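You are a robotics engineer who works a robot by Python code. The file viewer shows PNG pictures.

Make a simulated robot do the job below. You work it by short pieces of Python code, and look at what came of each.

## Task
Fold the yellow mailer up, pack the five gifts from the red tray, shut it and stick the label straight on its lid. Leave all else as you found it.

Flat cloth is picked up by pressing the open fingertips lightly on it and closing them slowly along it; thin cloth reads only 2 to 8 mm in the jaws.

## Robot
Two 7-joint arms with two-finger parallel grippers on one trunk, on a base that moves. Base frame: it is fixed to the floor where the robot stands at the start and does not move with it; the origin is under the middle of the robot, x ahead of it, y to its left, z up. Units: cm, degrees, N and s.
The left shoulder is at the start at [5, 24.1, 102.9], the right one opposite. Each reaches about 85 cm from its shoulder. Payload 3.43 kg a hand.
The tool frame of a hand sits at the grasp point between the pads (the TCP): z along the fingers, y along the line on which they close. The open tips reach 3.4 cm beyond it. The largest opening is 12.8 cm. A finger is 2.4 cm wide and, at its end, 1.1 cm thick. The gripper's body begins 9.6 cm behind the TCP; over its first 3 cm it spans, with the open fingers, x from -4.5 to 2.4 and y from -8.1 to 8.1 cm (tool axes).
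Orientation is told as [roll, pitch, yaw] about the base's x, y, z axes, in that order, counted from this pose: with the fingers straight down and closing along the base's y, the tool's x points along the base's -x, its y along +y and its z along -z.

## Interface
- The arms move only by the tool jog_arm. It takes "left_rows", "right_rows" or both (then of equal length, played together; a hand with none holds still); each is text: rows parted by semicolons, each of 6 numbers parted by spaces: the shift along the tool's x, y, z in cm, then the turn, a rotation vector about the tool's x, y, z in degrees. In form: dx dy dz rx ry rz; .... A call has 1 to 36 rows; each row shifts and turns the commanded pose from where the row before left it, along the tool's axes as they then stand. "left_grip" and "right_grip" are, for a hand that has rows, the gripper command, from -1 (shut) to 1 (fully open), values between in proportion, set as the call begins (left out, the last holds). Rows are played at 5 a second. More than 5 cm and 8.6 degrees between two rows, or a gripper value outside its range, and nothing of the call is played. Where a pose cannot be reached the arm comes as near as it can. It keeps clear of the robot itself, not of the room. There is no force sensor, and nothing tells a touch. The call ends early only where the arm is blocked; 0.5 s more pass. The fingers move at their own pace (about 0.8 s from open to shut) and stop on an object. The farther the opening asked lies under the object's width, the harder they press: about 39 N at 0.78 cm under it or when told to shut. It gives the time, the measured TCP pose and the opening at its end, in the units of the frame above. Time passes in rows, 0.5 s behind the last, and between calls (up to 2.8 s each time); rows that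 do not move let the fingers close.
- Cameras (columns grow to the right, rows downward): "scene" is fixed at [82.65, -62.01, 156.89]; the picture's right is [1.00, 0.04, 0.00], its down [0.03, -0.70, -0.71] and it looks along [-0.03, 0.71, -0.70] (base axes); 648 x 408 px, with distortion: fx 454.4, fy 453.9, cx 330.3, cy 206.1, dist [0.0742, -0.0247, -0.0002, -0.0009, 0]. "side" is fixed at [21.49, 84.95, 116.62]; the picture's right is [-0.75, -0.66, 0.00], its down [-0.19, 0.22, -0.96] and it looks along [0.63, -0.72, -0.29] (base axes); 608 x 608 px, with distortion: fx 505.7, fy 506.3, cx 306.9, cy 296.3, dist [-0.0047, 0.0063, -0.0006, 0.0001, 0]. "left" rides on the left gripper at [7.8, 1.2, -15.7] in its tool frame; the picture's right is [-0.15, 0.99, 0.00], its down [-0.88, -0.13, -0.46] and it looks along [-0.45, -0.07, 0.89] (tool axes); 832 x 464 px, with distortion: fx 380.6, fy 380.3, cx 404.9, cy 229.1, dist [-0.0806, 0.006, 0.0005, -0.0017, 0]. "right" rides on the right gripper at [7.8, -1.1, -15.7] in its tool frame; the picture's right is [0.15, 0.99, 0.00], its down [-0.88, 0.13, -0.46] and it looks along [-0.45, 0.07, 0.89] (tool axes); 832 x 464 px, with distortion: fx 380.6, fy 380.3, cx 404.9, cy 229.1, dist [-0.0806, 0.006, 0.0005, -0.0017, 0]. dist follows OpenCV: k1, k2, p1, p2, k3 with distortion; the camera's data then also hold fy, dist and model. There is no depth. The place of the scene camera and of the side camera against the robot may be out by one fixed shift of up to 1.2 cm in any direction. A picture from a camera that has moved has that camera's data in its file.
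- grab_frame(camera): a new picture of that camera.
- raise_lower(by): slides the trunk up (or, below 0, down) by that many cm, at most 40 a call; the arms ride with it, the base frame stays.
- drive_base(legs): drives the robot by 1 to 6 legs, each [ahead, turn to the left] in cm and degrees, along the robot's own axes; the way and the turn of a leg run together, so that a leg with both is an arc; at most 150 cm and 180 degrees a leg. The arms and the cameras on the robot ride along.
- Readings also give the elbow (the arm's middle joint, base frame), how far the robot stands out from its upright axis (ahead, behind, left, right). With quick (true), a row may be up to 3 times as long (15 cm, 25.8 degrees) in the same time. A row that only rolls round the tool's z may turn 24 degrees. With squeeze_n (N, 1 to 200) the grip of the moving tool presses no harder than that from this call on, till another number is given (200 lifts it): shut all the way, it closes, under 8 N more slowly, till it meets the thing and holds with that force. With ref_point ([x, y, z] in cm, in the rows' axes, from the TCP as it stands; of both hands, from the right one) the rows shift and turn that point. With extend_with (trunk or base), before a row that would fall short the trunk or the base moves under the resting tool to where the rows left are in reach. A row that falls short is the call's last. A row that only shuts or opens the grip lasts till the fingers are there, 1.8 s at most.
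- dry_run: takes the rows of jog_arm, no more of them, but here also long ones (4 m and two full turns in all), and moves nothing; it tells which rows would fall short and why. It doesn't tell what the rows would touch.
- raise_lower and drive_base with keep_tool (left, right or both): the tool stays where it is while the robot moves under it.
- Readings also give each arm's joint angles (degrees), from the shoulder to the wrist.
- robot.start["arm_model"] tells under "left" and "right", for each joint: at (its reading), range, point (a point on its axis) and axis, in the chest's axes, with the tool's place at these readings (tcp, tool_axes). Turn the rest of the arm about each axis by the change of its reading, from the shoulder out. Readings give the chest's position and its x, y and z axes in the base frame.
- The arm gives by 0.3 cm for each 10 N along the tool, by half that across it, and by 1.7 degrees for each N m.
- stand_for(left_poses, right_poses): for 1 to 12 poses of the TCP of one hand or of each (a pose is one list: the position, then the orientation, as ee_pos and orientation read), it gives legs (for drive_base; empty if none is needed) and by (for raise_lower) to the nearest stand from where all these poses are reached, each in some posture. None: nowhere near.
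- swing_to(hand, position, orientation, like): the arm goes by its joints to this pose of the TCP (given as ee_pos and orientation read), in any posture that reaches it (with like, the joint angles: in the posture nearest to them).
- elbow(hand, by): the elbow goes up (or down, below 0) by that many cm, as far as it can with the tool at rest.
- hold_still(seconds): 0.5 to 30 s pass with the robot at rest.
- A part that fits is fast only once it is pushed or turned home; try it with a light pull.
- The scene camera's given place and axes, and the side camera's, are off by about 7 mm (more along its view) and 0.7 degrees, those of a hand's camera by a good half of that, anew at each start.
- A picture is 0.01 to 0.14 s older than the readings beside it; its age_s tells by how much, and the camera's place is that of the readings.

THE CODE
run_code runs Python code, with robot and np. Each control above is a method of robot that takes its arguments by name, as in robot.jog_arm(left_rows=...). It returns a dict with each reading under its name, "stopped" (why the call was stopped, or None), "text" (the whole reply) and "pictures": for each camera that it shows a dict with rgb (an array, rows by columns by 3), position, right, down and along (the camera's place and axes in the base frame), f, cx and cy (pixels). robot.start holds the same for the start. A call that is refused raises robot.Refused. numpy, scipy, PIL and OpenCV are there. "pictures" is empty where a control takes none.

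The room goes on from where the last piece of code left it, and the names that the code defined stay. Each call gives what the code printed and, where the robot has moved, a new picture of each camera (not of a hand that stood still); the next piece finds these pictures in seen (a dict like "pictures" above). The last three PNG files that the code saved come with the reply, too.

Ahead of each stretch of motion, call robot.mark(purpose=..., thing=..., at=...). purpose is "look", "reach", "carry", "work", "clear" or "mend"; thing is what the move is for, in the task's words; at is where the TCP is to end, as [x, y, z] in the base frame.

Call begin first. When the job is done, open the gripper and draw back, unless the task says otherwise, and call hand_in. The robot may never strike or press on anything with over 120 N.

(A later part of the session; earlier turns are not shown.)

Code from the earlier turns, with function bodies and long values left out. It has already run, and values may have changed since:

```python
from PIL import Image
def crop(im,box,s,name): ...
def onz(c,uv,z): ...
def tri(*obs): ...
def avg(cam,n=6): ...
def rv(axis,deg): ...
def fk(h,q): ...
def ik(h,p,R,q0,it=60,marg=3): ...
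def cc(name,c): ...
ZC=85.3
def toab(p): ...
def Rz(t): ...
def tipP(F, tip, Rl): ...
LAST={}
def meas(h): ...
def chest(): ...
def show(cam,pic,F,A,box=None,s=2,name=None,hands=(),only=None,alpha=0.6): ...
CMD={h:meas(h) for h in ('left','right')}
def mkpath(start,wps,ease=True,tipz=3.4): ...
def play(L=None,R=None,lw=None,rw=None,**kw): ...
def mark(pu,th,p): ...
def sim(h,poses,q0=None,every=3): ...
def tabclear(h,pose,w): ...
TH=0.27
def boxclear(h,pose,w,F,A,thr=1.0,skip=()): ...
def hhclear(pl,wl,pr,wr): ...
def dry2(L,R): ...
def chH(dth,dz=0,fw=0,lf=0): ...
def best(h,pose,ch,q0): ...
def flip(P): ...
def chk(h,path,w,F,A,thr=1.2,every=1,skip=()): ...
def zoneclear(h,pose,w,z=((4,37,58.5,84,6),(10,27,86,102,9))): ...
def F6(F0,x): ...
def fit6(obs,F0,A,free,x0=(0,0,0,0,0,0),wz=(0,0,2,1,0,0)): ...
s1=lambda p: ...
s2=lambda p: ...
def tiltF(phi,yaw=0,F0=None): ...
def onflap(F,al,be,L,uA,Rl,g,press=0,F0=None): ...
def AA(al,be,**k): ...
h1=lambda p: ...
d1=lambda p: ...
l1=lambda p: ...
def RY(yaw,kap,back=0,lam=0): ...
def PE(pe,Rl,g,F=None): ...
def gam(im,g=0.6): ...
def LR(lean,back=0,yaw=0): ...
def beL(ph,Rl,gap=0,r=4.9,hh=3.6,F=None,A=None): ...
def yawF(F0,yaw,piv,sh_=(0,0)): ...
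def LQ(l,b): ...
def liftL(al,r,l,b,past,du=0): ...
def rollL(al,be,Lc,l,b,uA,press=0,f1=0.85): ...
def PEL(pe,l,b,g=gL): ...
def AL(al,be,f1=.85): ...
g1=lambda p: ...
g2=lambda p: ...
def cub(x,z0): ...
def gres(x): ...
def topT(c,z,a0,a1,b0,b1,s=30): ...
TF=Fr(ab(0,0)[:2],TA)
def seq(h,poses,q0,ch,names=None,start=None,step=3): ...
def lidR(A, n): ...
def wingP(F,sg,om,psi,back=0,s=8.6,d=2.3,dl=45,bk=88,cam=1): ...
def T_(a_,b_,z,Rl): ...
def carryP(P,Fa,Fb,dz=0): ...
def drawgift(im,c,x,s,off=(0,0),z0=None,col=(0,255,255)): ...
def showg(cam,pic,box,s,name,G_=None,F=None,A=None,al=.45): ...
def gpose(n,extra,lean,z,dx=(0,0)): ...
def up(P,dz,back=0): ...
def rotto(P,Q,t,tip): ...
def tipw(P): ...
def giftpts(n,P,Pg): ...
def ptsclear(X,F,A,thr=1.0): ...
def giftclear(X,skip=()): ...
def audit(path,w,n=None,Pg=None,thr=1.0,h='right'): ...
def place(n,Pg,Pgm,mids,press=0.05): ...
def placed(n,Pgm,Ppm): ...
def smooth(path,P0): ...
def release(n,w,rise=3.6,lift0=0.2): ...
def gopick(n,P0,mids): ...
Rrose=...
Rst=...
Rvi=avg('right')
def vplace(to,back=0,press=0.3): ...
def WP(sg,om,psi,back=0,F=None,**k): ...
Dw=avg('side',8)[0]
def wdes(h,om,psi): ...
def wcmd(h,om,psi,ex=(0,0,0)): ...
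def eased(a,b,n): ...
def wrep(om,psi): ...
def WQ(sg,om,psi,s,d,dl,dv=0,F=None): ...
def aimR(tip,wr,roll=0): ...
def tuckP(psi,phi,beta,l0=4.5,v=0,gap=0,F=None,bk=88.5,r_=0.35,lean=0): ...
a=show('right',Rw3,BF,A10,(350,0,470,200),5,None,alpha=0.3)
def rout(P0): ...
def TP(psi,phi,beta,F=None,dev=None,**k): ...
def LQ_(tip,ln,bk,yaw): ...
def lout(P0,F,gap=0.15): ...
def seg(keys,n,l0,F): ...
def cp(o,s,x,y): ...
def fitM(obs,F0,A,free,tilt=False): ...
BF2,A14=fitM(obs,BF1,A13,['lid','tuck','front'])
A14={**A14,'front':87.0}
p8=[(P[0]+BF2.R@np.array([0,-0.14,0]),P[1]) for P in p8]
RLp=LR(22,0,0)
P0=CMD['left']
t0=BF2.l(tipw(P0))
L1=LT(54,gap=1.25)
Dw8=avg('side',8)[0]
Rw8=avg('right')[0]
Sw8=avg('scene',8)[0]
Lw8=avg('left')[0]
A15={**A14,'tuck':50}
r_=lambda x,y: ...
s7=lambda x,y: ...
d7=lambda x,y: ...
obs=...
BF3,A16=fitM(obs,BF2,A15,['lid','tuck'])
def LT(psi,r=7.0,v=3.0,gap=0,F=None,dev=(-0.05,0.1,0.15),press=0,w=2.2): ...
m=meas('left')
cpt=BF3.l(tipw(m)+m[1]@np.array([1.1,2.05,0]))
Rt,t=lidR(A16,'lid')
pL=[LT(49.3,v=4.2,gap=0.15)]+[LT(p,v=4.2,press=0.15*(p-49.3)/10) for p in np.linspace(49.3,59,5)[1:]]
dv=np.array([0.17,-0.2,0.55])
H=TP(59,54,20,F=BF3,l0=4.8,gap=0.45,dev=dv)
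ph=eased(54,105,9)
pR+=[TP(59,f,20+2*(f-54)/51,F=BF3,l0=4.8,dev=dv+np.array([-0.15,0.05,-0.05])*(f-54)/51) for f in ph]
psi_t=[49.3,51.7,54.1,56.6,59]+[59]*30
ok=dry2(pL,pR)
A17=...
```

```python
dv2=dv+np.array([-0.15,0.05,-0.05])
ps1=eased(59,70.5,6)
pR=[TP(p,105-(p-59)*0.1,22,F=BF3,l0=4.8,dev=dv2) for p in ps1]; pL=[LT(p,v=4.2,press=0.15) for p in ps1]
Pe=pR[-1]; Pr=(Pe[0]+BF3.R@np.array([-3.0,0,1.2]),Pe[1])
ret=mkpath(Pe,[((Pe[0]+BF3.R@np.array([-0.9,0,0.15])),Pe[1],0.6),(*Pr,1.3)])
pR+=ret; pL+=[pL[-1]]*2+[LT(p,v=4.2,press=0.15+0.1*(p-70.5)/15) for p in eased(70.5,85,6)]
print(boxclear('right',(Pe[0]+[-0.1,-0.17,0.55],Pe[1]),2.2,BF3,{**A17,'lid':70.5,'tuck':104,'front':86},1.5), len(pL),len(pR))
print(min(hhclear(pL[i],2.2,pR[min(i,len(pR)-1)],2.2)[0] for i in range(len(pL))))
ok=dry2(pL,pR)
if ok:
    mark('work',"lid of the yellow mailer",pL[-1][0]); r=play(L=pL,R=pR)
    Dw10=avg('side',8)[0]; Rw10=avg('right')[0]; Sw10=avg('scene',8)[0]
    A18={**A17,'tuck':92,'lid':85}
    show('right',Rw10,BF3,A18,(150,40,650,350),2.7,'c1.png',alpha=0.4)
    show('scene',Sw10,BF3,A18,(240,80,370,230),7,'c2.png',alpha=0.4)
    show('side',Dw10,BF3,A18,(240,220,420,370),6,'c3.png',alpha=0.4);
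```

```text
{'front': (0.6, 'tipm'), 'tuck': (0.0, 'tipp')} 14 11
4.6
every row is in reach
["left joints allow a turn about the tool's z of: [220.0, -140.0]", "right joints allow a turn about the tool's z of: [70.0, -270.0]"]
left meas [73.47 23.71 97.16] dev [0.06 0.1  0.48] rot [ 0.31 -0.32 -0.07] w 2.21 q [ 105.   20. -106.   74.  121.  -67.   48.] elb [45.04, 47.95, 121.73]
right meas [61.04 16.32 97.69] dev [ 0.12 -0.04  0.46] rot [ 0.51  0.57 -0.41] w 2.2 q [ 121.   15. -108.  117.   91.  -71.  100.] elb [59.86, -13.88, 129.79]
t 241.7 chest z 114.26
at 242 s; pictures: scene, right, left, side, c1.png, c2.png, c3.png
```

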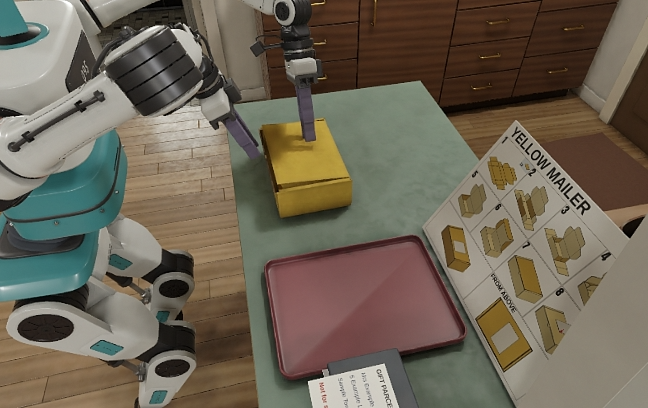

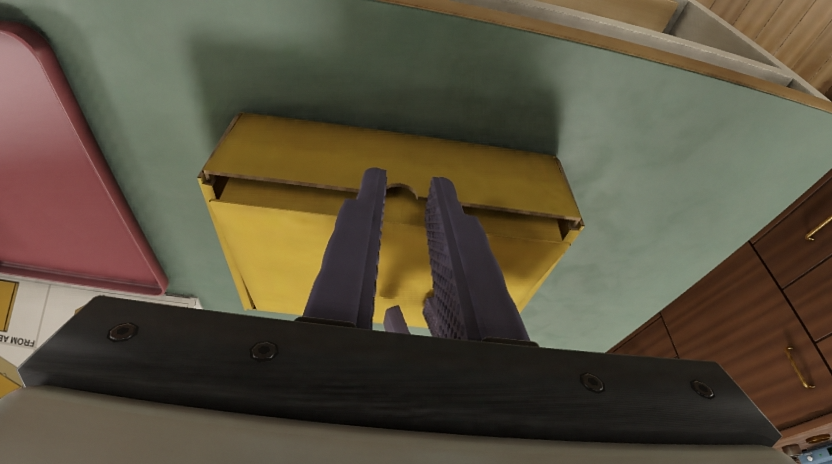

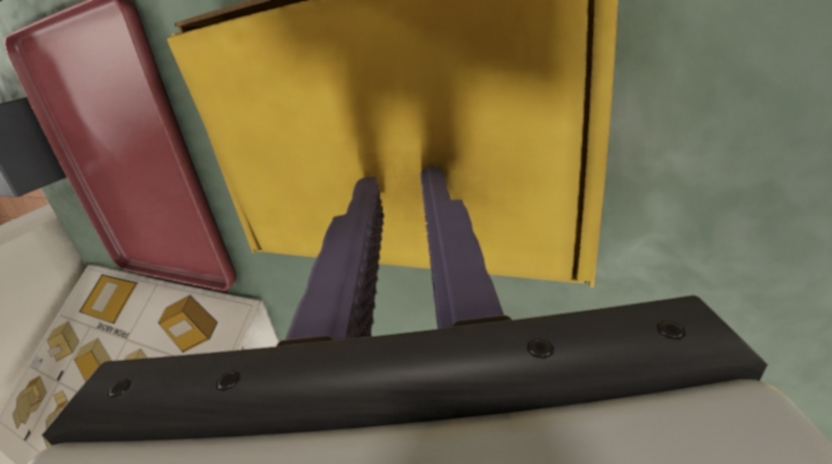

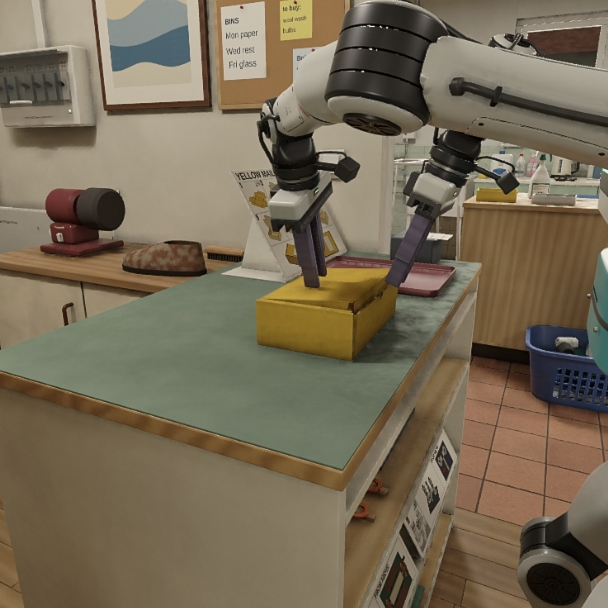

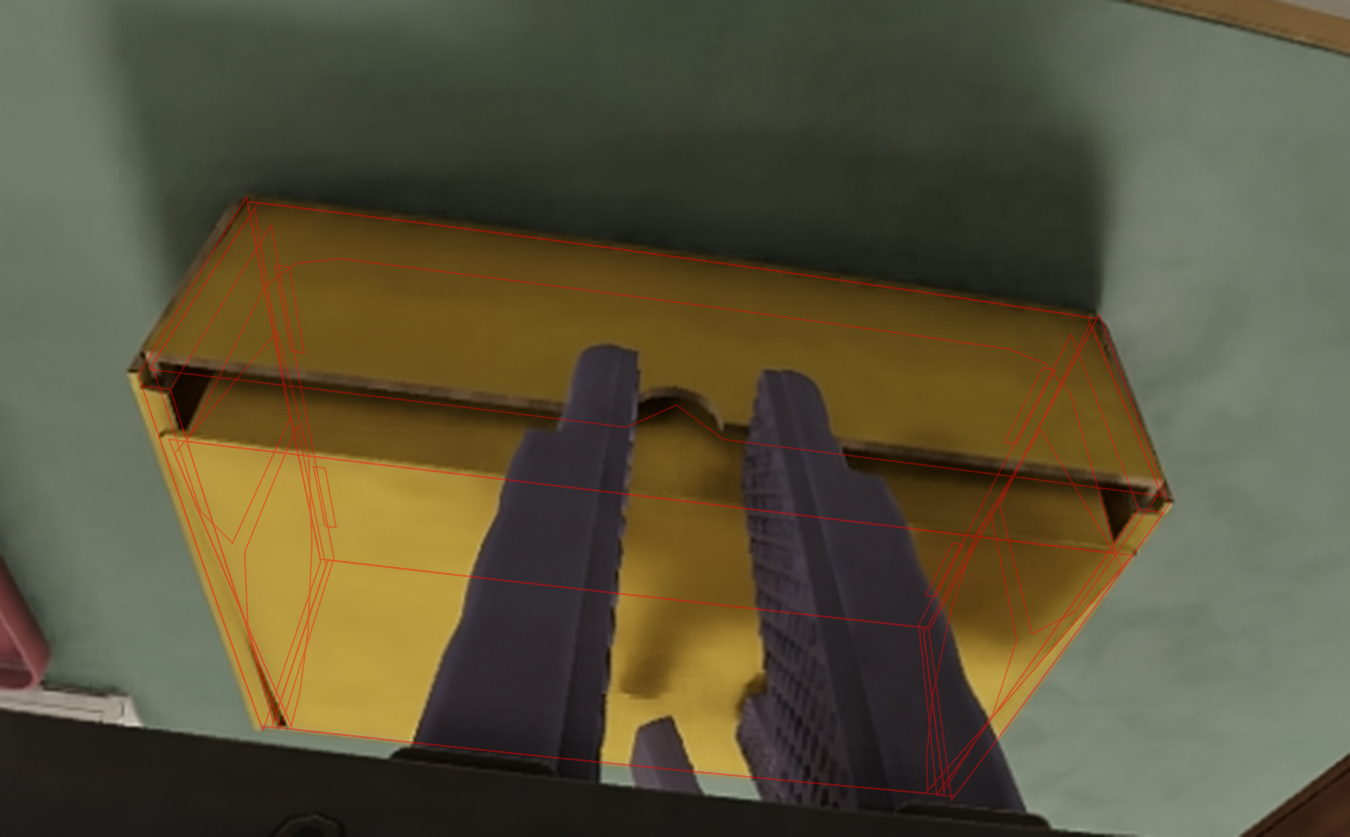

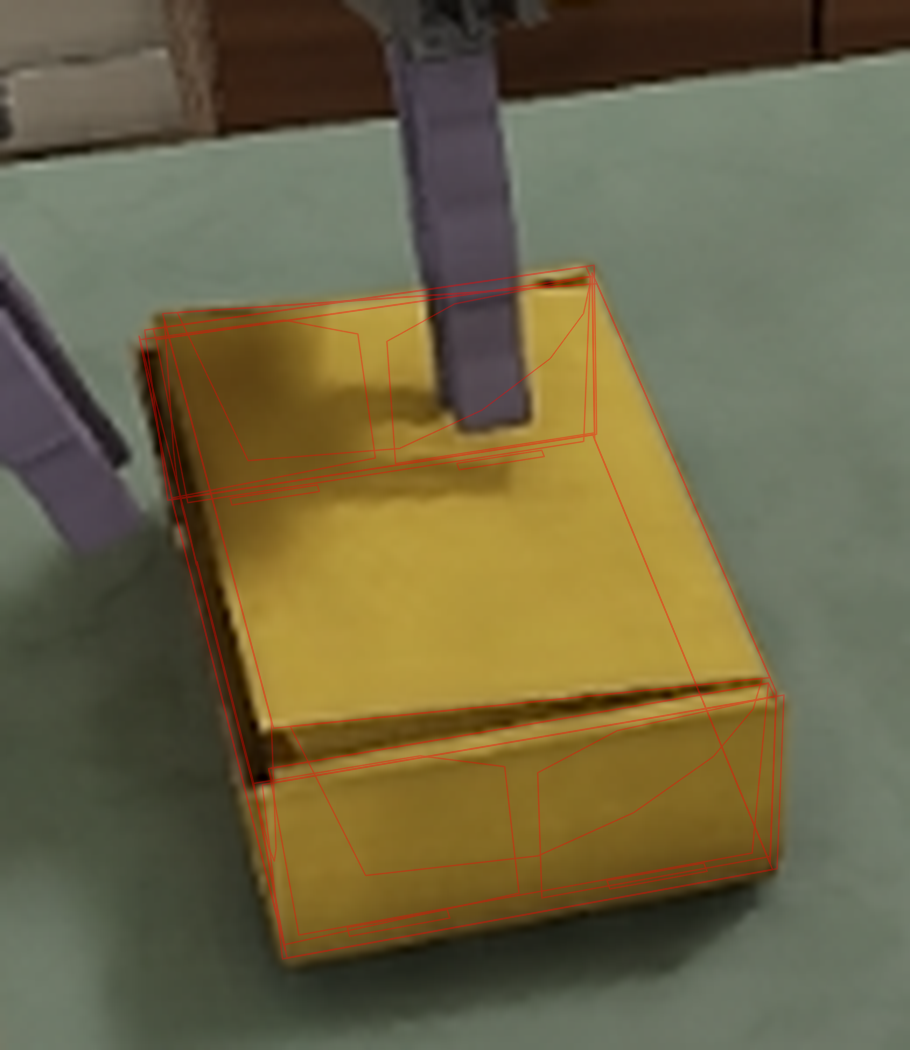

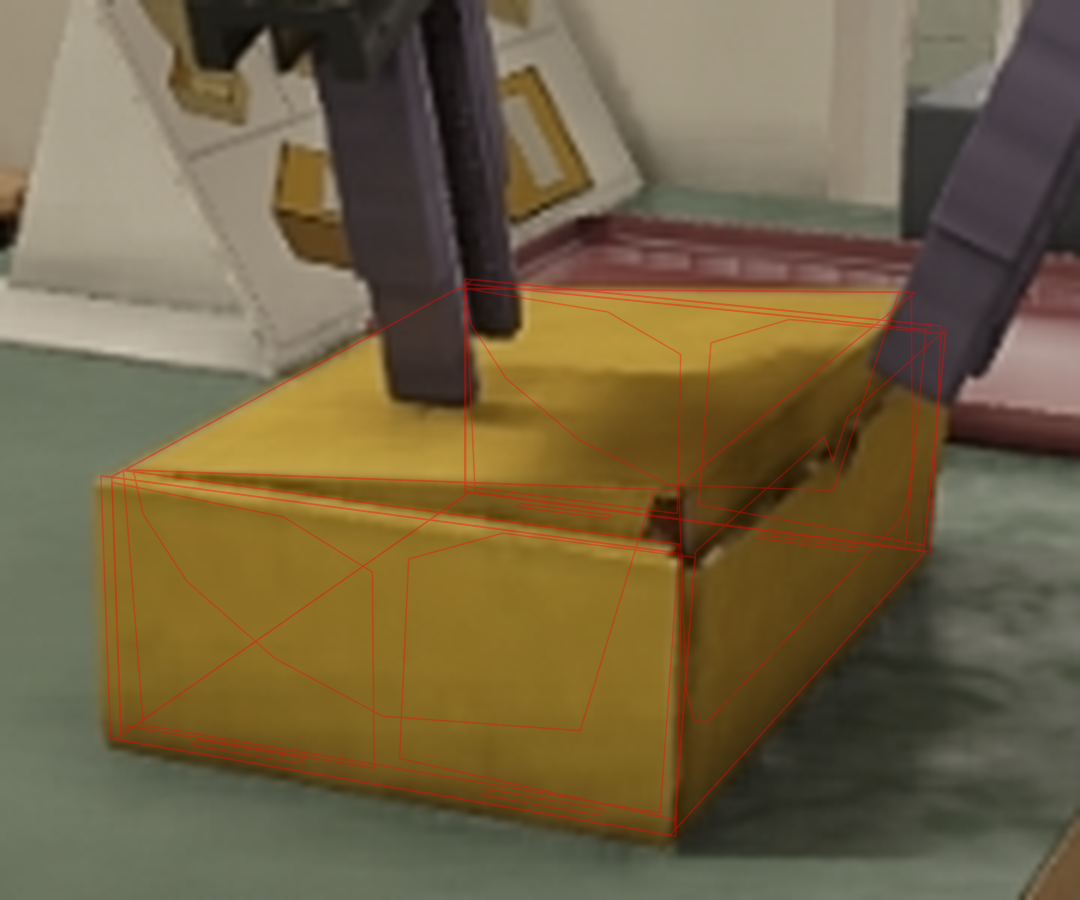

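```python
Lw10=avg('left')[0]
crop(Sw10['rgb'],(295,340,435,408),9,'c1.png')
crop(Dw['rgb'],(380,222,465,272),14,'c2.png')
a=np.array(Image.fromarray(Rvi['rgb']).crop((320,0,832,110)).resize((1280,275),Image.LANCZOS))
Image.fromarray(np.vstack([gam(a,0.7),np.array(Image.fromarray(Rrose['rgb']).resize((1280,714)))])).save('c3.png') if isinstance(Rrose,dict) else print(type(Rrose))
```

```text
Traceback (most recent call last):
  File "code152", line 4, in <module>
    a=np.array(Image.fromarray(Rvi['rgb']).crop((320,0,832,110)).resize((1280,275),Image.LANCZOS))
                               ~~~^^^^^^^
TypeError: tuple indices must be integers or slices, not str
at 242 s; pictures: c1.png, c2.png
```

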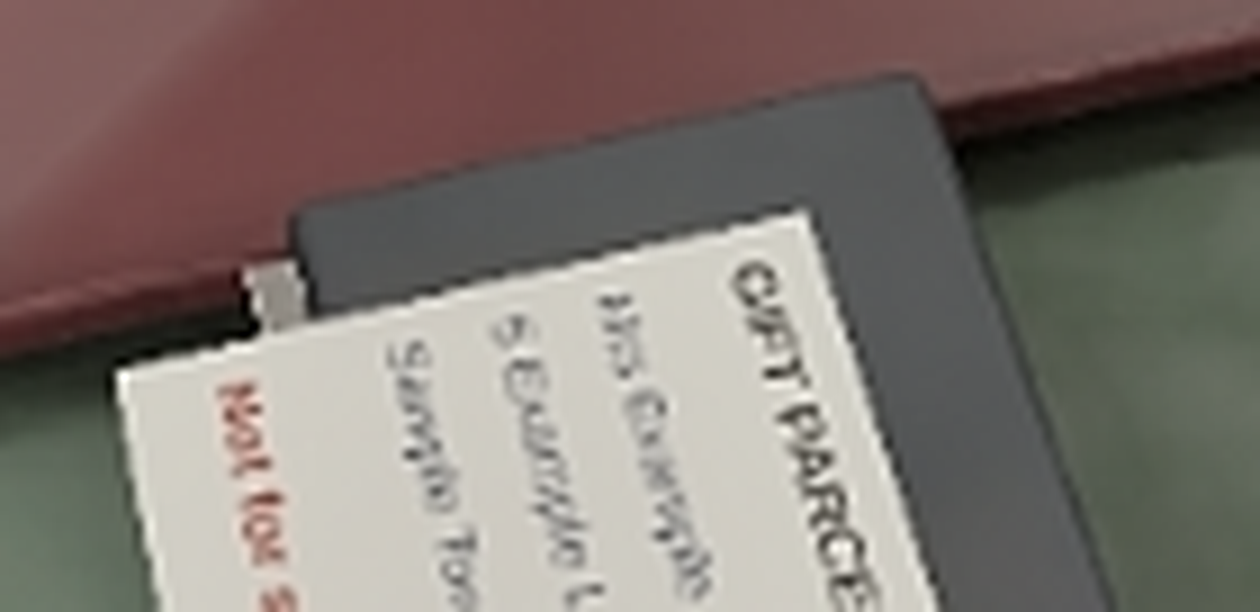

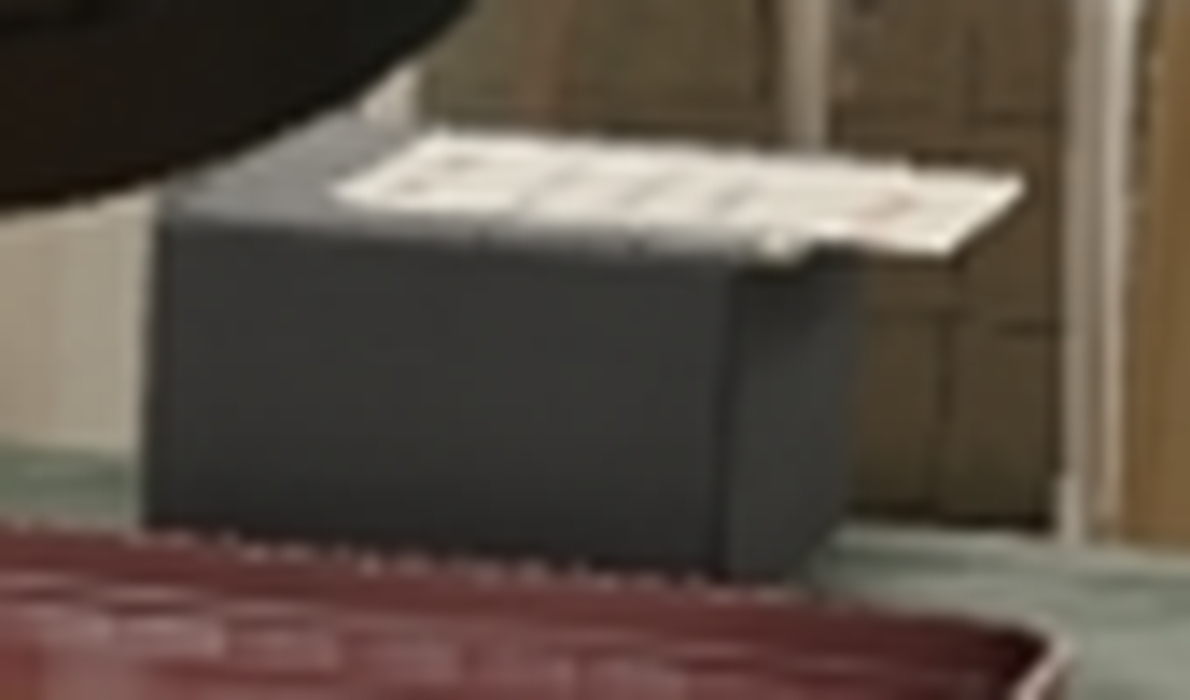

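```python
Rvi=Rvi[0] if isinstance(Rvi,tuple) else Rvi
for nm in ('Rrose','Rst'):
    if isinstance(globals()[nm],tuple): globals()[nm]=globals()[nm][0]
a=np.array(Image.fromarray(Rvi['rgb']).crop((320,0,832,110)).resize((1536,330),Image.LANCZOS))
Image.fromarray(gam(a,0.7)).save('c1.png')
Image.fromarray(np.vstack([Rrose['rgb'],Rst['rgb']])).save('c2.png')
crop(gam(Lw8['rgb'],0.8),(0,60,100,180),7,'c3.png')
S=cc('scene',Sw10); D=cc('side',Dw)
s9=lambda x,y:cp((295,340),9,x,y); d14=lambda x,y:cp((380,222),14,x,y)
for n,a_,b_ in (('near-left',s9(112,370),d14(948,253)),('far-left',s9(806,209),d14(330,193)),('disp near-left',s9(292,212),d14(730,262)),('disp far-left',s9(915,72),d14(160,205)),('bar',s9(243,268),d14(790,255))):
    X,e=tri((S,a_),(D,b_)); print(n,toab(X).round(2),round(X[2]-ZC,2),round(e,2))
```

```text
near-left [ 7.28 88.89] 7.06 0.02
far-left [18.75 89.  ] 7.33 0.05
disp near-left [10.71 86.93] 6.96 0.04
disp far-left [21.37 87.04] 7.21 0.01
bar [ 9.76 87.7 ] 7.02 0.08
at 242 s; pictures: c1.png, c2.png, c3.png
```

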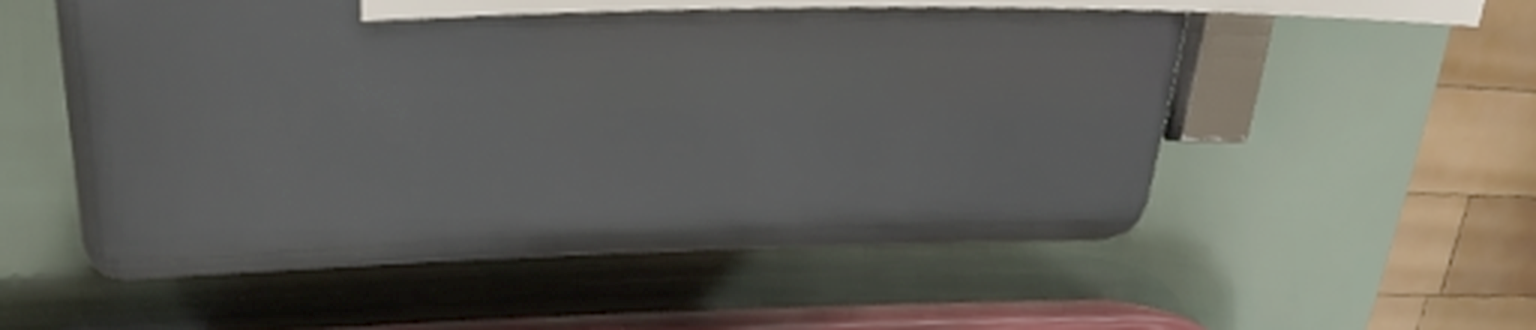

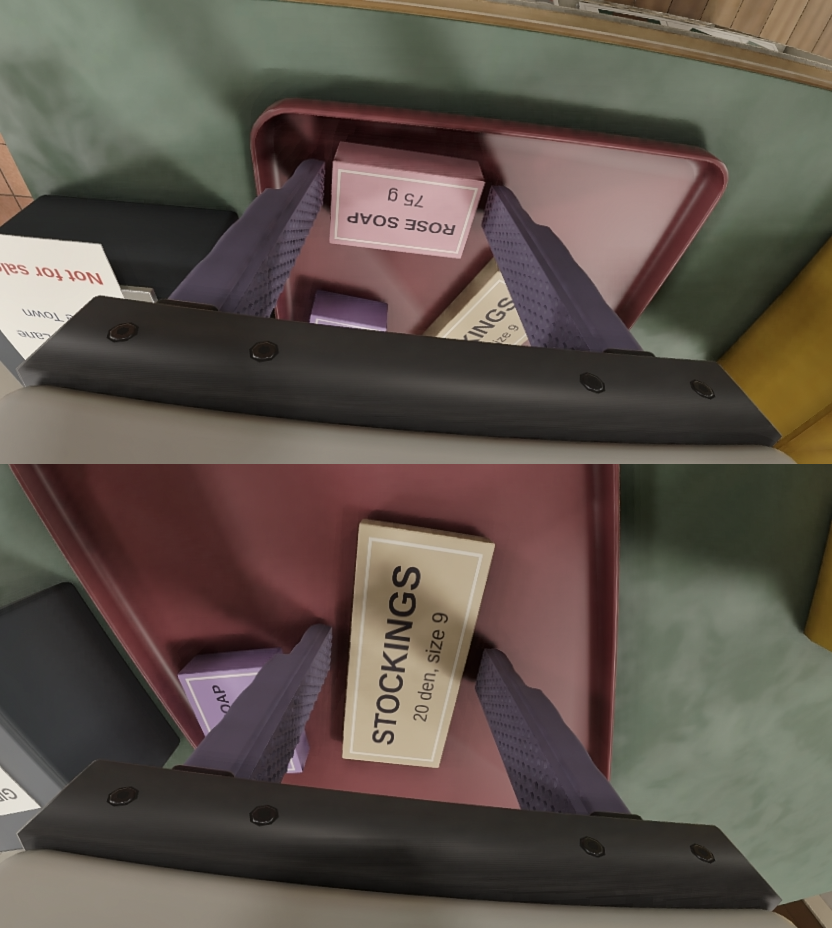

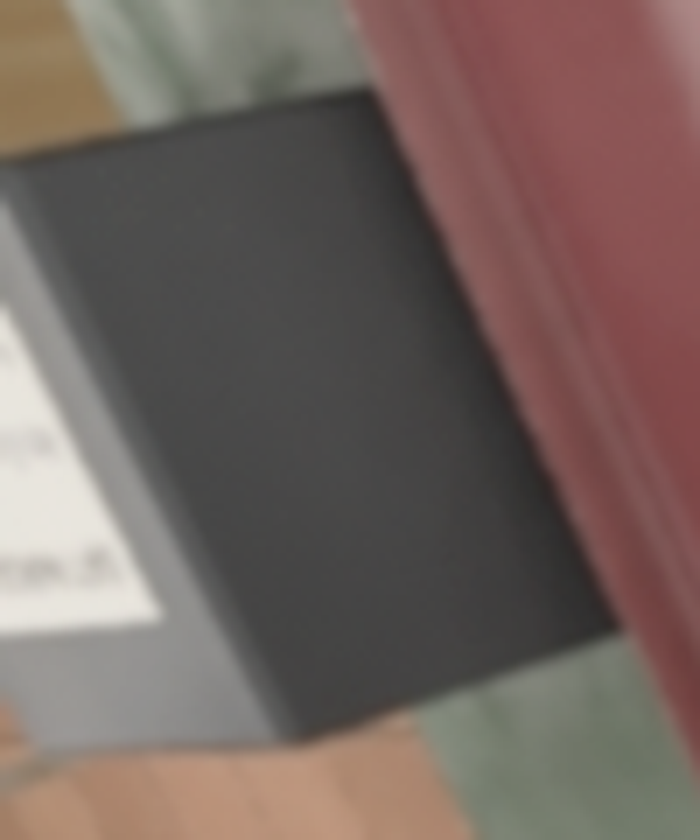

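```python
Rv=cc('right',Rvi); Rr=cc('right',Rrose); v3=lambda x,y:cp((320,0),3,x,y)
for n,o in (('near-left',[(S,s9(112,370)),(D,d14(948,253)),(Rv,v3(1480,27)),(Rr,np.array([103,243.]))]),('far-left',[(S,s9(806,209)),(D,d14(330,193)),(Rv,v3(361,22))]),('bar',[(S,s9(243,268)),(Rv,v3(1247,141)),(Rr,np.array([153,288.]))])):
    X,e=tri(*o); print(n,toab(X).round(2),round(X[2]-ZC,2),round(e,2))
    X,e=tri(o[0],o[-1]); print('   scene+hand',toab(X).round(2),round(X[2]-ZC,2),round(e,2))
X,e=tri((Rv,v3(1480,27)),(Rr,np.array([103,243.]))); print('hand+hand',toab(X).round(2),round(X[2]-ZC,2),round(e,2))
for z in (7.1,7.3):
    print(z,'edge in hand pic',[toab(onz(Rv,v3(*p),ZC+z)).round(2) for p in ((361,22),(640,12),(920,9),(1200,14),(1480,27))])
    print(z,'scene',[toab(onz(S,s9(*p),ZC+z)).round(2) for p in ((806,209),(459,289),(112,370),(160,606),(938,606))])
    print(z,'side',[toab(onz(D,d14(*p),ZC+z)).round(2) for p in ((330,193),(948,253),(432,130),(1026,180))])
def RH(pitch,cam=1,yaw=0):
    """fingers along +a, pitched down; closing vertically; camera to the left (+1) or right (-1)"""
    z=np.array([1,0,0.]); x=np.array([0,cam,0.]); return Rz(yaw)@rv([0,1,0],pitch)@np.c_[x,np.cross(z,x),z]
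ch=chest()
for cam in (1,-1):
    print('cam',cam)
    Pa=tipP(TF,[4.0,-92.6,7.2],RH(0,cam)); Pb=tipP(TF,[9.1,-92.6,7.2],RH(0,cam)); Pc=tipP(TF,[7,-88,13],RH(0,cam)); Pd=tipP(BF3,[-3.9,-1,12],RH(8,cam)); Pe_=tipP(BF3,[-3.9,-1,9],RH(10,cam))
    seq('right',[rotto(CMD['right'],Pa,0.5,TF.w([2,-64,12])),Pa,Pb,Pc,rotto(Pc,Pd,.5,TF.w([10,-62,13])),Pd,Pe_],LAST['right_joint angles'],ch,start=CMD['right'])
```

```text
near-left [ 7.22 88.83] 7.09 0.12
   scene+hand [ 7.28 88.87] 6.99 0.03
far-left [18.66 88.9 ] 7.35 0.18
   scene+hand [18.65 88.92] 7.4 0.17
bar [ 9.57 87.66] 7.0 0.12
   scene+hand [ 9.66 87.68] 6.88 0.05
hand+hand [ 7.12 88.77] 7.13 0.02
7.1 edge in hand pic [array([18.47, 88.84]), array([15.92, 88.82]), array([13.25, 88.81]), array([10.36, 88.79]), array([ 7.07, 88.79])]
7.1 scene [array([18.86, 88.87]), array([12.99, 88.89]), array([ 7.3, 88.9]), array([ 7.33, 92.64]), array([18.84, 95.31])]
7.1 side [array([19.02, 90.22]), array([ 7.22, 88.66]), array([19.09, 98.03]), array([ 7.33, 96.93])]
7.3 edge in hand pic [array([18.49, 88.83]), array([15.99, 88.81]), array([13.36, 88.8 ]), array([10.52, 88.78]), array([ 7.29, 88.78])]
7.3 scene [array([18.81, 88.96]), array([12.97, 88.98]), array([ 7.29, 89.  ]), array([ 7.32, 92.72]), array([18.79, 95.38])]
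7.3 side [array([18.72, 89.11]), array([ 7.02, 87.56]), array([18.8 , 96.85]), array([ 7.14, 95.76])]
cam 1
0 [ 79. 118. -89. 141. 101. -25.  45.] elb [ -8. -52.   2.] 3.9
1 [ 129.  144. -134.  103.  161.  -27.  -17.] elb [-13. -43. -16.] 2.3
2 [ 137.  138. -140.  100.  161.  -22.  -17.] elb [ -9. -46. -17.] 0.0
3 [ 124.  139. -131.  118.  161.  -12.  -11.] elb [-13. -45. -14.] 0.0
4 [  52.   79. -102.  141.  125.   73.   24.] elb [ 11. -54.  -5.] 2.2
5 [ 49.  18. -87. 129. 147. 104. -13.] elb [ 28. -32. -20.] 2.3
6 [ 47.  19. -88. 126. 146. 102. -11.] elb [ 27. -32. -21.] 0.0
cam -1
0 [ 111.   46. -108.  141.   62. -108.   60.] elb [ 26. -45.   8.] 6.1
1 [ 123.  139. -136.  104.    1.   26.  -34.] elb [-13. -45. -14.] 7.2
2 [ 132.  133. -142.  100.    2.   21.  -34.] elb [ -9. -47. -15.] 0.0
3 [ 120.  137. -131.  118.    3.   11.  -31.] elb [-13. -46. -12.] 0.0
4 [  52.   79. -101.  141.  -55.  -73.   24.] elb [ 11. -54.  -5.] 2.2
5 [  48.   18.  -87.  129.  -34. -104.  -14.] elb [ 28. -32. -20.] 2.3
6 [  46.   19.  -88.  126.  -34. -102.  -11.] elb [ 27. -32. -21.] 0.0
at 242 s; pictures: none, as the robot has not moved
```

```python
LB=92.7; LZ=7.15
def RHp(a,b,z,pitch,cam=-1,yaw=0): return tipP(TF,[a,-b,z],RH(pitch,cam,yaw))
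P0=CMD['right']; print(TF.l(tipw(P0)).round(1))
Pa=RHp(5.4,LB,LZ-0.35,0); Pm=RHp(5.0,74,13.5,58)
wp=[(*rotto(P0,Pm,0.12,TF.w([5.0,-41,11.5])),3.0,8.3),(*Pm,4.0,8.3),(*RHp(3.5,88,10.5,22),3.5,8.3),(*RHp(3.4,LB,LZ+0.1,2),2.6,8.3),(*Pa,1.3)]
pR=mkpath(P0,wp); print(len(pR)); sim('right',pR,every=3)
print([tabclear('right',P,2.2)[0] for P in pR]); print([zoneclear('right',P,2.2,z=((3.7,35,61,85.1,1.8),(7.2,21.5,87,99,7.6))) for P in pR])
A19={**A18,'lid':90}
chk('right',pR,2.2,BF3,A19,1.5)
Q0=CMD['left']; Q1=up(Q0,-0.85); WLw=tipP(BF3,[2.5,4.5,15.5],RLp)
pL=[up(Q0,-0.3),up(Q0,-0.65),Q1,Q1,Q1]+mkpath(Q1,[(*up(Q1,1.2),0.7),(*WLw,2.2)])
print(len(pL)); dry2(pL,pR)
```

```text
[  5.6 -36.4   8.8]
21
0 [ 122.   17. -109.  119.   91.  -72.   97.] elb [ 31. -31.  16.] wr [31. -3.  6.] 0.0 0.0
3 [ 128.   34. -111.  131.   90.  -74.   69.] elb [ 27. -40.  16.] wr [ 30. -11.   7.] 0.0 0.0
6 [ 133.   58. -118.  139.   84.  -76.   31.] elb [ 19. -49.  12.] wr [ 29. -21.   7.] 0.0 0.0
9 [ 139.   85. -122.  139.   80.  -81.  -19.] elb [  9. -55.   3.] wr [ 27. -32.   7.] 0.0 0.0
12 [ 142.  114. -119.  137.   73.  -81.  -65.] elb [ -1. -53.  -9.] wr [ 23. -42.   4.] 0.0 0.0
15 [ 135.  144. -116.  128.   79.  -50. -106.] elb [-11. -44. -17.] wr [ 15. -52.  -7.] 0.0 0.0
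18 [ 130.  144. -129.  107.  135.  -26. -169.] elb [-13. -44. -16.] wr [ 13. -58. -18.] 0.9 4.9
19 [ 133.  144. -131.  105.  133.  -26. -169.] elb [-12. -44. -18.] wr [ 15. -58. -19.] 0.9 5.1
20 [ 135.  144. -132.  105.  133.  -26. -169.] elb [-11. -44. -18.] wr [ 15. -58. -19.] 0.9 5.2
[9.2, 10.6, 11.1, 11.2, 11.3, 11.4, 11.6, 11.7, 11.9, 12.1, 12.3, 12.6, 11.6, 10.7, 9.9, 9.0, 7.9, 6.5, 4.9, 4.5, 4.3]
[22.4, 20.6, 18.2, 15.6, 13.5, 12.1, 10.8, 10.0, 10.1, 10.3, 10.5, 10.8, 9.9, 7.6, 5.5, 4.7, 4.3, 3.9, 3.7, 2.4, 1.8]
12
right hand would fall short: row 19 (row 19: joint 2, 7 at its end (1 is at the shoulder); short by 1.1 cm and 3.0 degrees; another posture of the arm reaches the last pose; with extend_with the robot looks for a place from which the rows are in reach)
at 242 s; pictures: scene, side
```

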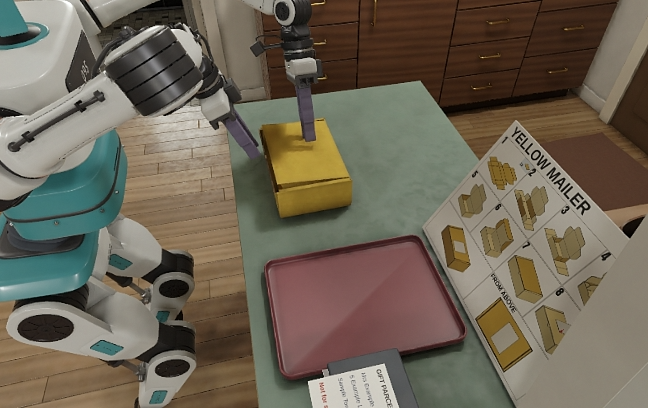

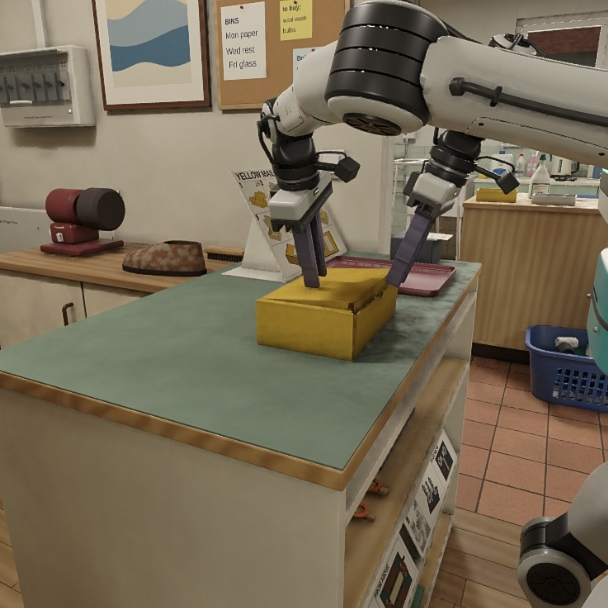

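```python
LIM=np.array(robot.start['arm_model']['right']['range'])
def simq(h,poses,q0):
    ch=chest(); q=np.array(q0,float); Q=[]; E=[]
    for p,R in poses:
        q,e,er=ik(h,ch.l(p),ch.R.T@R,q); Q.append(q.copy()); E.append(e)
    return np.array(Q),np.array(E)
def trip(cam,yaw):
    Pa=RHp(5.4,LB,LZ-0.35,0,cam,yaw); Pm=RHp(7.0,74,13.5,58,cam,yaw*0.5)
    wp=[(*rotto(P0,Pm,0.12,TF.w([5.0,-41,11.5])),3.0,8.3),(*Pm,4.0,8.3),(*RHp(4.0,88,10.5,22,cam,yaw),3.5,8.3),(*RHp(3.8,LB,LZ+0.1,2,cam,yaw),2.6,8.3),(*Pa,1.3)]
    p1=mkpath(P0,wp); Pb=RHp(8.9,LB,LZ,0,cam,yaw)
    p2=mkpath(Pa,[(*Pb,2),(*RHp(9,LB,11,0,cam,yaw),2),(*RHp(16,70,12.5,4,cam,yaw),4),(*RHp(16,50,12.5,6,cam,yaw),4),(*RHp(12.5,37,12,9,cam,yaw),4),(*RHp(12.5,37,9,10,cam,yaw),2),(*RHp(8,37,10,12,cam,yaw),2)])
    return p1,p2
for cam in (1,-1):
    for yaw in (-20,0,15,30):
        p1,p2=trip(cam,yaw); Q,E=simq('right',p1+p2,LAST['right_joint angles']); mg=np.minimum(Q-LIM[:,0],LIM[:,1]-Q).min(0)
        print(cam,yaw,len(p1),'margins',mg.round(),'err',E.max().round(1),'maxstep',np.abs(np.diff(Q,axis=0)).max().round(),'q pinch',Q[len(p1)+1].round(),'q box',Q[-3].round())
```

```text
1 -20 22 margins [21.  3.  3.  3. 38.  3.  3.] err 22.8 maxstep 144.0 q pinch [ 137.  144. -144.  117.  -30.  -10.  169.] q box [ 30.  -3. -76. 110. 123. 112. -25.]
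1 0 21 margins [33.  3.  3.  4.  3.  3. 46.] err 0.0 maxstep 40.0 q pinch [ 137.  140. -139.  100.  156.  -23.  -13.] q box [ 55.  16. -96. 128. 152. 112.  -5.]
1 15 20 margins [15.  3.  3.  3.  3. 12. 55.] err 11.5 maxstep 106.0 q pinch [ 154.  141. -133.   84.  134.  -54.    2.] q box [  71.   28. -110.  136.  159.   97.    8.]
1 30 20 margins [ 3.  3.  3.  3.  8. 32. 61.] err 11.0 maxstep 79.0 q pinch [ 167.  132. -138.   61.  134.  -78.   -2.] q box [  93.   35. -132.  138.  155.   76.   26.]
-1 -20 20 margins [21.  3.  3.  3.  3.  3.  3.] err 22.7 maxstep 146.0 q pinch [ 136.  144. -144.  117.  -38.   -9.   -3.] q box [  61.   13.  -99.  118.  161.  112. -169.]
-1 0 21 margins [26.  3.  3.  4.  3.  3.  3.] err 1.5 maxstep 30.0 q pinch [ 142.  144. -135.  102.  129.  -26. -169.] q box [  68.   17. -108.  128.  161.  112. -169.]
-1 15 22 margins [10.  3.  3.  3.  3. 10.  3.] err 11.5 maxstep 106.0 q pinch [ 159.  144. -129.   85.  122.  -59. -169.] q box [  74.   27. -113.  136.  160.   98. -169.]
-1 30 23 margins [ 3.  3.  3.  3.  8. 28.  3.] err 11.0 maxstep 80.0 q pinch [ 167.  138. -130.   71.  122.  -77. -169.] q box [  94.   35. -132.  138.  155.   76. -154.]
at 242 s; pictures: none, as the robot has not moved
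```

```python
rng=np.random.default_rng(0); ch=chest(); qn=np.array(LAST['right_joint angles'],float)
res=[]
for cam in (1,-1):
    Pa=RHp(4.0,LB,LZ+0.3,0,cam,0); sols=[]
    for i in range(60):
        q0=rng.uniform(LIM[:,0]+10,LIM[:,1]-10); q0[0]=rng.uniform(-50,60); q0[1]=rng.uniform(10,80); q=q0
        for _ in range(4): q,e,er=ik('right',ch.l(Pa[0]),ch.R.T@Pa[1],q)
        if e<0.05 and er<0.2 and not any(np.abs(q-s).max()<12 for s in sols): sols.append(q)
    for q in sols:
        p1,p2=trip(cam,0); Q,E=simq('right',p2,q); mg=np.minimum(Q-LIM[:,0],LIM[:,1]-Q).min()
        print(cam,q.round(),'elb',fk('right',q)[2][3].round(),'trip margin',mg.round(),E.max().round(1),'step',np.abs(np.diff(Q,axis=0)).max().round(),'box',Q[-3].round(),'travel',np.abs(q-qn).max().round()); res.append((cam,q))
```

```text
1 [  62.  110. -119.  104.   78.   56.   95.] elb [ -3. -54.   3.] trip margin 3.0 0.0 step 13.0 box [ 55.  16. -96. 128. 152. 112.  -5.] travel 127.0
1 [ 31. 107. -97. 104. -93. -66. -87.] elb [  1. -54.   6.] trip margin 3.0 1.5 step 19.0 box [  69.   17. -107.  129.  -16. -112. -169.] travel 187.0
1 [-12.  12.  67. 104.  97. -62.  21.] elb [ -1. -32. -29.] trip margin 3.0 0.0 step 15.0 box [-22. -18. -43. 128. -63. -44. 117.] travel 175.0
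1 [ 15.   5.  86. 104.  75. -91.  19.] elb [ 13. -29. -30.] trip margin 3.0 0.0 step 15.0 box [-22. -18. -43. 128. -63. -44. 117.] travel 194.0
1 [ -63.   45.   44.  104. -161.  -27.  -48.] elb [-13. -47. -11.] trip margin 3.0 3.0 step 19.0 box [ -35.  -20.  -24.  128. -161.    8. -138.] travel 252.0
1 [-51.  36.  47. 104. 161. -27. -17.] elb [-13. -44. -16.] trip margin 3.0 0.0 step 12.0 box [  7.   5. -60. 128. 124.  78. -41.] travel 172.0
1 [-63.  45.  44. 104.  19.  27. 132.] elb [-13. -47. -11.] trip margin 4.0 0.0 step 9.0 box [-18. -14. -45. 128. -63. -50. 121.] travel 184.0
1 [ 129.  144. -133.  104.  161.  -27.  -17.] elb [-13. -44. -16.] trip margin 3.0 0.0 step 33.0 box [ 55.  16. -96. 128. 152. 112.  -5.] travel 129.0
1 [ 26. 107. -94. 104.  88.  68.  93.] elb [  2. -54.   6.] trip margin 4.0 0.0 step 12.0 box [ 39.  16. -84. 128. 141. 103. -18.] travel 139.0
1 [-44. 116. -49. 104. 108.  94.  97.] elb [ 15. -53.   8.] trip margin 3.0 7.9 step 10.0 box [-63. 144.  33. 141. 161.  67.  46.] travel 165.0
1 [  -9.   10.   69.  104.  -87.   66. -158.] elb [  1. -32. -30.] trip margin 3.0 3.0 step 9.0 box [ -35.  -20.  -24.  128. -161.    8. -138.] travel 258.0
1 [-48.  34.  47. 104. -26.  28. 169.] elb [-13. -43. -18.] trip margin 3.0 0.0 step 12.0 box [  8.   6. -60. 128. -56. -78. 140.] travel 169.0
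1 [  72.  112. -125.  104. -106.  -52.  -84.] elb [ -5. -53.   2.] trip margin 3.0 1.5 step 14.0 box [  69.   17. -107.  129.  -16. -112. -169.] travel 197.0
1 [ -34.   24.   54.  104.  -58.   39. -169.] elb [-10. -38. -24.] trip margin 3.0 7.9 step 24.0 box [ -63.  144.   48.  141.   10.  -67. -147.] travel 269.0
1 [ 117.  135. -136.  104. -161.  -27.  -48.] elb [-13. -47. -11.] trip margin 3.0 4.1 step 154.0 box [ -35.  -20.  -24.  128. -161.    8. -138.] travel 252.0
1 [-24. 111. -59. 104. -80. -84. -86.] elb [ 10. -54.   8.] trip margin 3.0 7.9 step 21.0 box [ -63.  144.   48.  141.   10.  -67. -147.] travel 186.0
1 [ 12. 107. -84. 104.  91.  72.  93.] elb [  4. -54.   7.] trip margin 4.0 0.0 step 14.0 box [ 30.  14. -77. 128. 135.  97. -25.] travel 143.0
1 [  33.    6.   99.  104.   59. -108.   12.] elb [ 22. -29. -26.] trip margin 3.0 0.0 step 21.0 box [-22. -18. -43. 128. -63. -44. 117.] travel 208.0
1 [-29. 112. -57. 104. 102.  86.  95.] elb [ 11. -54.   8.] trip margin 3.0 7.9 step 20.0 box [-63. 144.  33. 141. 161.  67.  46.] travel 157.0
1 [ 125.  141. -135.  104.   -6.   26.  152.] elb [-13. -45. -14.] trip margin 3.0 4.6 step 108.0 box [ 23.  12. -71. 128. -49. -92. 150.] travel 125.0
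1 [ 118.  135. -136.  104.   16.   26.  134.] elb [-13. -47. -11.] trip margin 3.0 4.6 step 108.0 box [ 23.  12. -71. 128. -49. -92. 150.] travel 120.0
1 [-56.  40.  45. 104.  -2.  26. 149.] elb [-13. -45. -14.] trip margin 4.0 0.0 step 9.0 box [ -3.  -1. -53. 128. -59. -68. 132.] travel 177.0
1 [-30.  21.  56. 104. 116. -43.  15.] elb [ -8. -37. -25.] trip margin 3.0 0.0 step 25.0 box [-22. -18. -43. 128. -63. -44. 117.] travel 164.0
1 [ 10. 107. -82. 104. -89. -73. -87.] elb [  4. -54.   7.] trip margin 3.0 1.5 step 25.0 box [  69.   17. -107.  129.  -16. -112. -169.] travel 187.0
1 [ 118.   55.  136.  104.  -61. -106.  -78.] elb [ 21. -50.   7.] trip margin 3.0 17.0 step 20.0 box [ 118.  -20.  144.  141.  -47. -112.  -62.] travel 244.0
1 [ 129.  144. -133.  104.  -19.   27.  163.] elb [-13. -44. -16.] trip margin 3.0 4.6 step 108.0 box [ 23.  12. -71. 128. -49. -92. 150.] travel 129.0
1 [-51. 120. -46. 104. -68. -99. -82.] elb [ 17. -52.   8.] trip margin 3.0 7.9 step 12.0 box [ -63.  144.   48.  141.   10.  -67. -147.] travel 182.0
-1 [ -27.   19.   58.  104.  112.  -46. -163.] elb [ -7. -36. -26.] trip margin 3.0 0.0 step 17.0 box [-22. -18. -43. 128. -63. -44. -63.] travel 263.0
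-1 [-50.  36.  47. 104. -21.  27. -16.] elb [-13. -43. -17.] trip margin 4.0 0.0 step 12.0 box [  8.   6. -60. 128. -56. -78. -40.] travel 171.0
-1 [ 22. 107. -91. 104. -91. -69.  93.] elb [  2. -54.   6.] trip margin 4.0 0.0 step 13.0 box [  37.   16.  -82.  128.  -41. -102.  -20.] travel 182.0
-1 [-32. 113. -55. 104. 103.  88. -85.] elb [ 12. -53.   8.] trip margin 3.0 7.9 step 19.0 box [ -63.  144.   33.  141.  161.   67. -134.] travel 185.0
-1 [ 101.  124. -136.  104.   51.   35.  -71.] elb [-11. -51.  -5.] trip margin 3.0 17.9 step 143.0 box [  68.   17. -108.  128.  161.  112. -169.] travel 171.0
-1 [ -11.   11.   68.  104.   96.  -64. -158.] elb [ -0. -32. -30.] trip margin 3.0 0.0 step 15.0 box [-22. -18. -43. 128. -63. -44. -63.] travel 258.0
-1 [  22.    5.   91.  104. -110.   97.   17.] elb [ 16. -29. -29.] trip margin 3.0 3.0 step 21.0 box [ -35.  -20.  -24.  127. -161.    8.   42.] travel 201.0
-1 [  45.  108. -108.  104.   83.   62.  -86.] elb [ -1. -54.   5.] trip margin 3.0 1.5 step 12.0 box [  68.   17. -108.  128.  161.  112. -169.] travel 186.0
-1 [-48.  34.  47. 104. 153. -28. 169.] elb [-13. -43. -18.] trip margin 3.0 0.0 step 12.0 box [  8.   6. -60. 128. 124.  78. 140.] travel 169.0
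-1 [-17. 109. -64. 104.  98.  81. -86.] elb [  8. -54.   8.] trip margin 3.0 1.5 step 46.0 box [  68.   17. -108.  128.  161.  112. -169.] travel 186.0
-1 [ 116.  134. -136.  104. -159.  -27.  130.] elb [-13. -47. -10.] trip margin 3.0 4.2 step 69.0 box [  72.   20.  -82.  132. -161.  109.  169.] travel 249.0
-1 [-54.  39.  46. 104.  -8.  26. -26.] elb [-13. -45. -15.] trip margin 4.0 0.0 step 10.0 box [  1.   2. -56. 128. -58. -72. -45.] travel 175.0
-1 [ 113.   52.  137.  104.  -57. -110.  104.] elb [ 22. -49.   6.] trip margin 3.0 17.0 step 18.0 box [ 118.  -20.  144.  141.  -47. -112.  118.] travel 245.0
-1 [ -63.   45.   44.  104. -161.  -27.  132.] elb [-13. -47. -11.] trip margin 3.0 3.0 step 19.0 box [ -35.  -20.  -24.  127. -161.    8.   42.] travel 252.0
-1 [-46.  32.  48. 104. -33.  29.  -6.] elb [-12. -42. -19.] trip margin 4.0 0.0 step 17.0 box [ 12.   8. -63. 128. -54. -83. -37.] travel 167.0
-1 [-62.  44.  44. 104.  15.  26. -45.] elb [-13. -47. -11.] trip margin 4.0 0.0 step 8.0 box [-15. -12. -46. 128. -62. -53. -57.] travel 183.0
-1 [  35.    6.  100.  104.   58. -110. -169.] elb [ 22. -29. -25.] trip margin 3.0 0.0 step 21.0 box [-22. -18. -43. 128. -63. -44. -63.] travel 269.0
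-1 [-57. 123. -45. 104. 115. 103. -80.] elb [ 19. -51.   7.] trip margin 3.0 7.9 step 12.0 box [ -63.  144.   33.  141.  161.   67. -134.] travel 180.0
-1 [-29. 112. -57. 104. -78. -86.  95.] elb [ 11. -54.   8.] trip margin 3.0 7.9 step 20.0 box [-63. 144.  48. 141.  10. -67.  33.] travel 169.0
-1 [ -7.  10.  71. 104. -88.  69.  22.] elb [  2. -31. -30.] trip margin 3.0 3.0 step 11.0 box [ -35.  -20.  -24.  127. -161.    8.   42.] travel 179.0
-1 [  91.  119. -133.  104. -118.  -42.  101.] elb [ -9. -52.  -2.] trip margin 3.0 0.0 step 25.0 box [  55.   16.  -96.  128.  -28. -112.   -5.] travel 209.0
-1 [-24.  18.  59. 104. -71.  49.  18.] elb [ -6. -35. -27.] trip margin 3.0 3.0 step 15.0 box [ -35.  -20.  -24.  127. -161.    8.   42.] travel 168.0
-1 [ 129.  144. -133.  104.  161.  -27.  163.] elb [-13. -44. -16.] trip margin 3.0 7.9 step 82.0 box [ 35.  15. -81. 128. 138. 101. 159.] travel 129.0
at 242 s; pictures: none, as the robot has not moved
```

```python
def solve(h,P,q):
    for _ in range(4): q,e,er=ik(h,ch.l(P[0]),ch.R.T@P[1],np.array(q,float))
    return q
def jpath(h,q0,q1,n=16):
    out=[]
    for t in np.linspace(0,1,n):
        p,R,_,_=fk(h,q0+(q1-q0)*t); out.append((ch.w(p),ch.R@R))
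    return out
for cam,qs in ((1,[45,108,-106,104,83,62,94]),(1,[75,113,-125,104,72,50,98]),(1,[20,107,-90,104,90,70,93]),(-1,[-50,36,47,104,-21,27,-16]),(1,[-40,28,50,104,135,-33,5])):
    Pa=RHp(4.0,LB,LZ+0.3,0,cam,0); q1=solve('right',Pa,qs); jp=jpath('right',qn,q1,11)
    print(cam,q1.round()); print('  tip',[tuple(TF.l(tipw(P)).round().astype(int)) for P in jp].__repr__().replace('np.int64',''))
    print('  table',[tabclear('right',P,2.2)[0] for P in jp],'zone',[zoneclear('right',P,2.2,z=((3.7,35,61,85.1,1.8),(7.2,21.5,87,99,7.6),(8,25,23,49,8))) for P in jp])
```

```text
1 [  44.  108. -107.  104.   83.   62.   94.]
  tip [((6), (-36), (9)), ((7), (-34), (7)), ((9), (-33), (6)), ((12), (-34), (6)), ((16), (-38), (5)), ((19), (-45), (3)), ((20), (-54), (2)), ((19), (-64), (1)), ((16), (-75), (1)), ((10), (-85), (3)), ((4), (-93), (7))]
  table [9.0, 6.5, 5.2, 4.3, 3.0, 1.5, -0.1, -2.2, -2.7, 0.8, 5.0] zone [2.2, 0.1, 0.0, 0.0, 0.0, 0.0, 0.0, 0.0, 0.0, 0.0, 3.2]
1 [  75.  113. -126.  104.   72.   50.   97.]
  tip [((6), (-36), (9)), ((8), (-36), (8)), ((12), (-37), (8)), ((16), (-39), (7)), ((19), (-44), (7)), ((21), (-50), (6)), ((22), (-59), (5)), ((21), (-68), (5)), ((17), (-77), (5)), ((11), (-85), (5)), ((4), (-93), (7))]
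  table [9.0, 7.4, 6.6, 6.0, 5.4, 4.5, 3.6, 2.4, 0.9, 1.7, 5.0] zone [2.2, 0.0, 0.0, 0.0, 0.0, 0.1, 2.1, 0.6, 0.0, 0.0, 3.2]
1 [ 20. 107. -90. 104.  89.  70.  93.]
  tip [((6), (-36), (9)), ((5), (-33), (7)), ((7), (-31), (6)), ((10), (-31), (5)), ((14), (-36), (4)), ((17), (-43), (2)), ((19), (-53), (0)), ((18), (-65), (-2)), ((14), (-76), (-1)), ((9), (-86), (2)), ((4), (-93), (7))]
  table [9.0, 6.0, 4.8, 3.8, 2.3, 0.1, -2.7, -4.6, -3.5, -0.5, 5.0] zone [2.2, 1.3, 0.0, 0.0, 0.0, 0.0, 0.0, 0.0, 0.0, 0.0, 3.2]
-1 [-50.  36.  47. 104. -21.  27. -16.]
  tip [((6), (-36), (9)), ((4), (-24), (11)), ((5), (-17), (19)), ((10), (-17), (26)), ((19), (-24), (30)), ((26), (-37), (28)), ((29), (-52), (22)), ((26), (-67), (16)), ((20), (-79), (11)), ((12), (-87), (8)), ((4), (-93), (7))]
  table [9.0, 10.4, 16.7, 20.5, 18.1, 12.5, 5.5, -0.5, -3.2, 0.1, 5.0] zone [2.2, 4.3, 10.5, 15.3, 10.6, 4.5, 4.1, 0.0, 0.0, 0.0, 3.2]
1 [-40.  28.  51. 104. 134. -33.   3.]
  tip [((6), (-36), (9)), ((-2), (-27), (9)), ((-7), (-21), (14)), ((-7), (-18), (22)), ((-2), (-20), (28)), ((5), (-27), (30)), ((13), (-37), (28)), ((18), (-50), (22)), ((18), (-64), (15)), ((12), (-79), (9)), ((4), (-93), (7))]
  table [9.0, 9.1, 14.3, 20.7, 23.6, 21.5, 13.9, 6.6, 2.9, 0.8, 5.0] zone [2.2, 8.5, 14.3, 16.8, 16.4, 13.5, 8.8, 4.8, 1.7, 2.5, 3.2]
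at 242 s; pictures: none, as the robot has not moved
```

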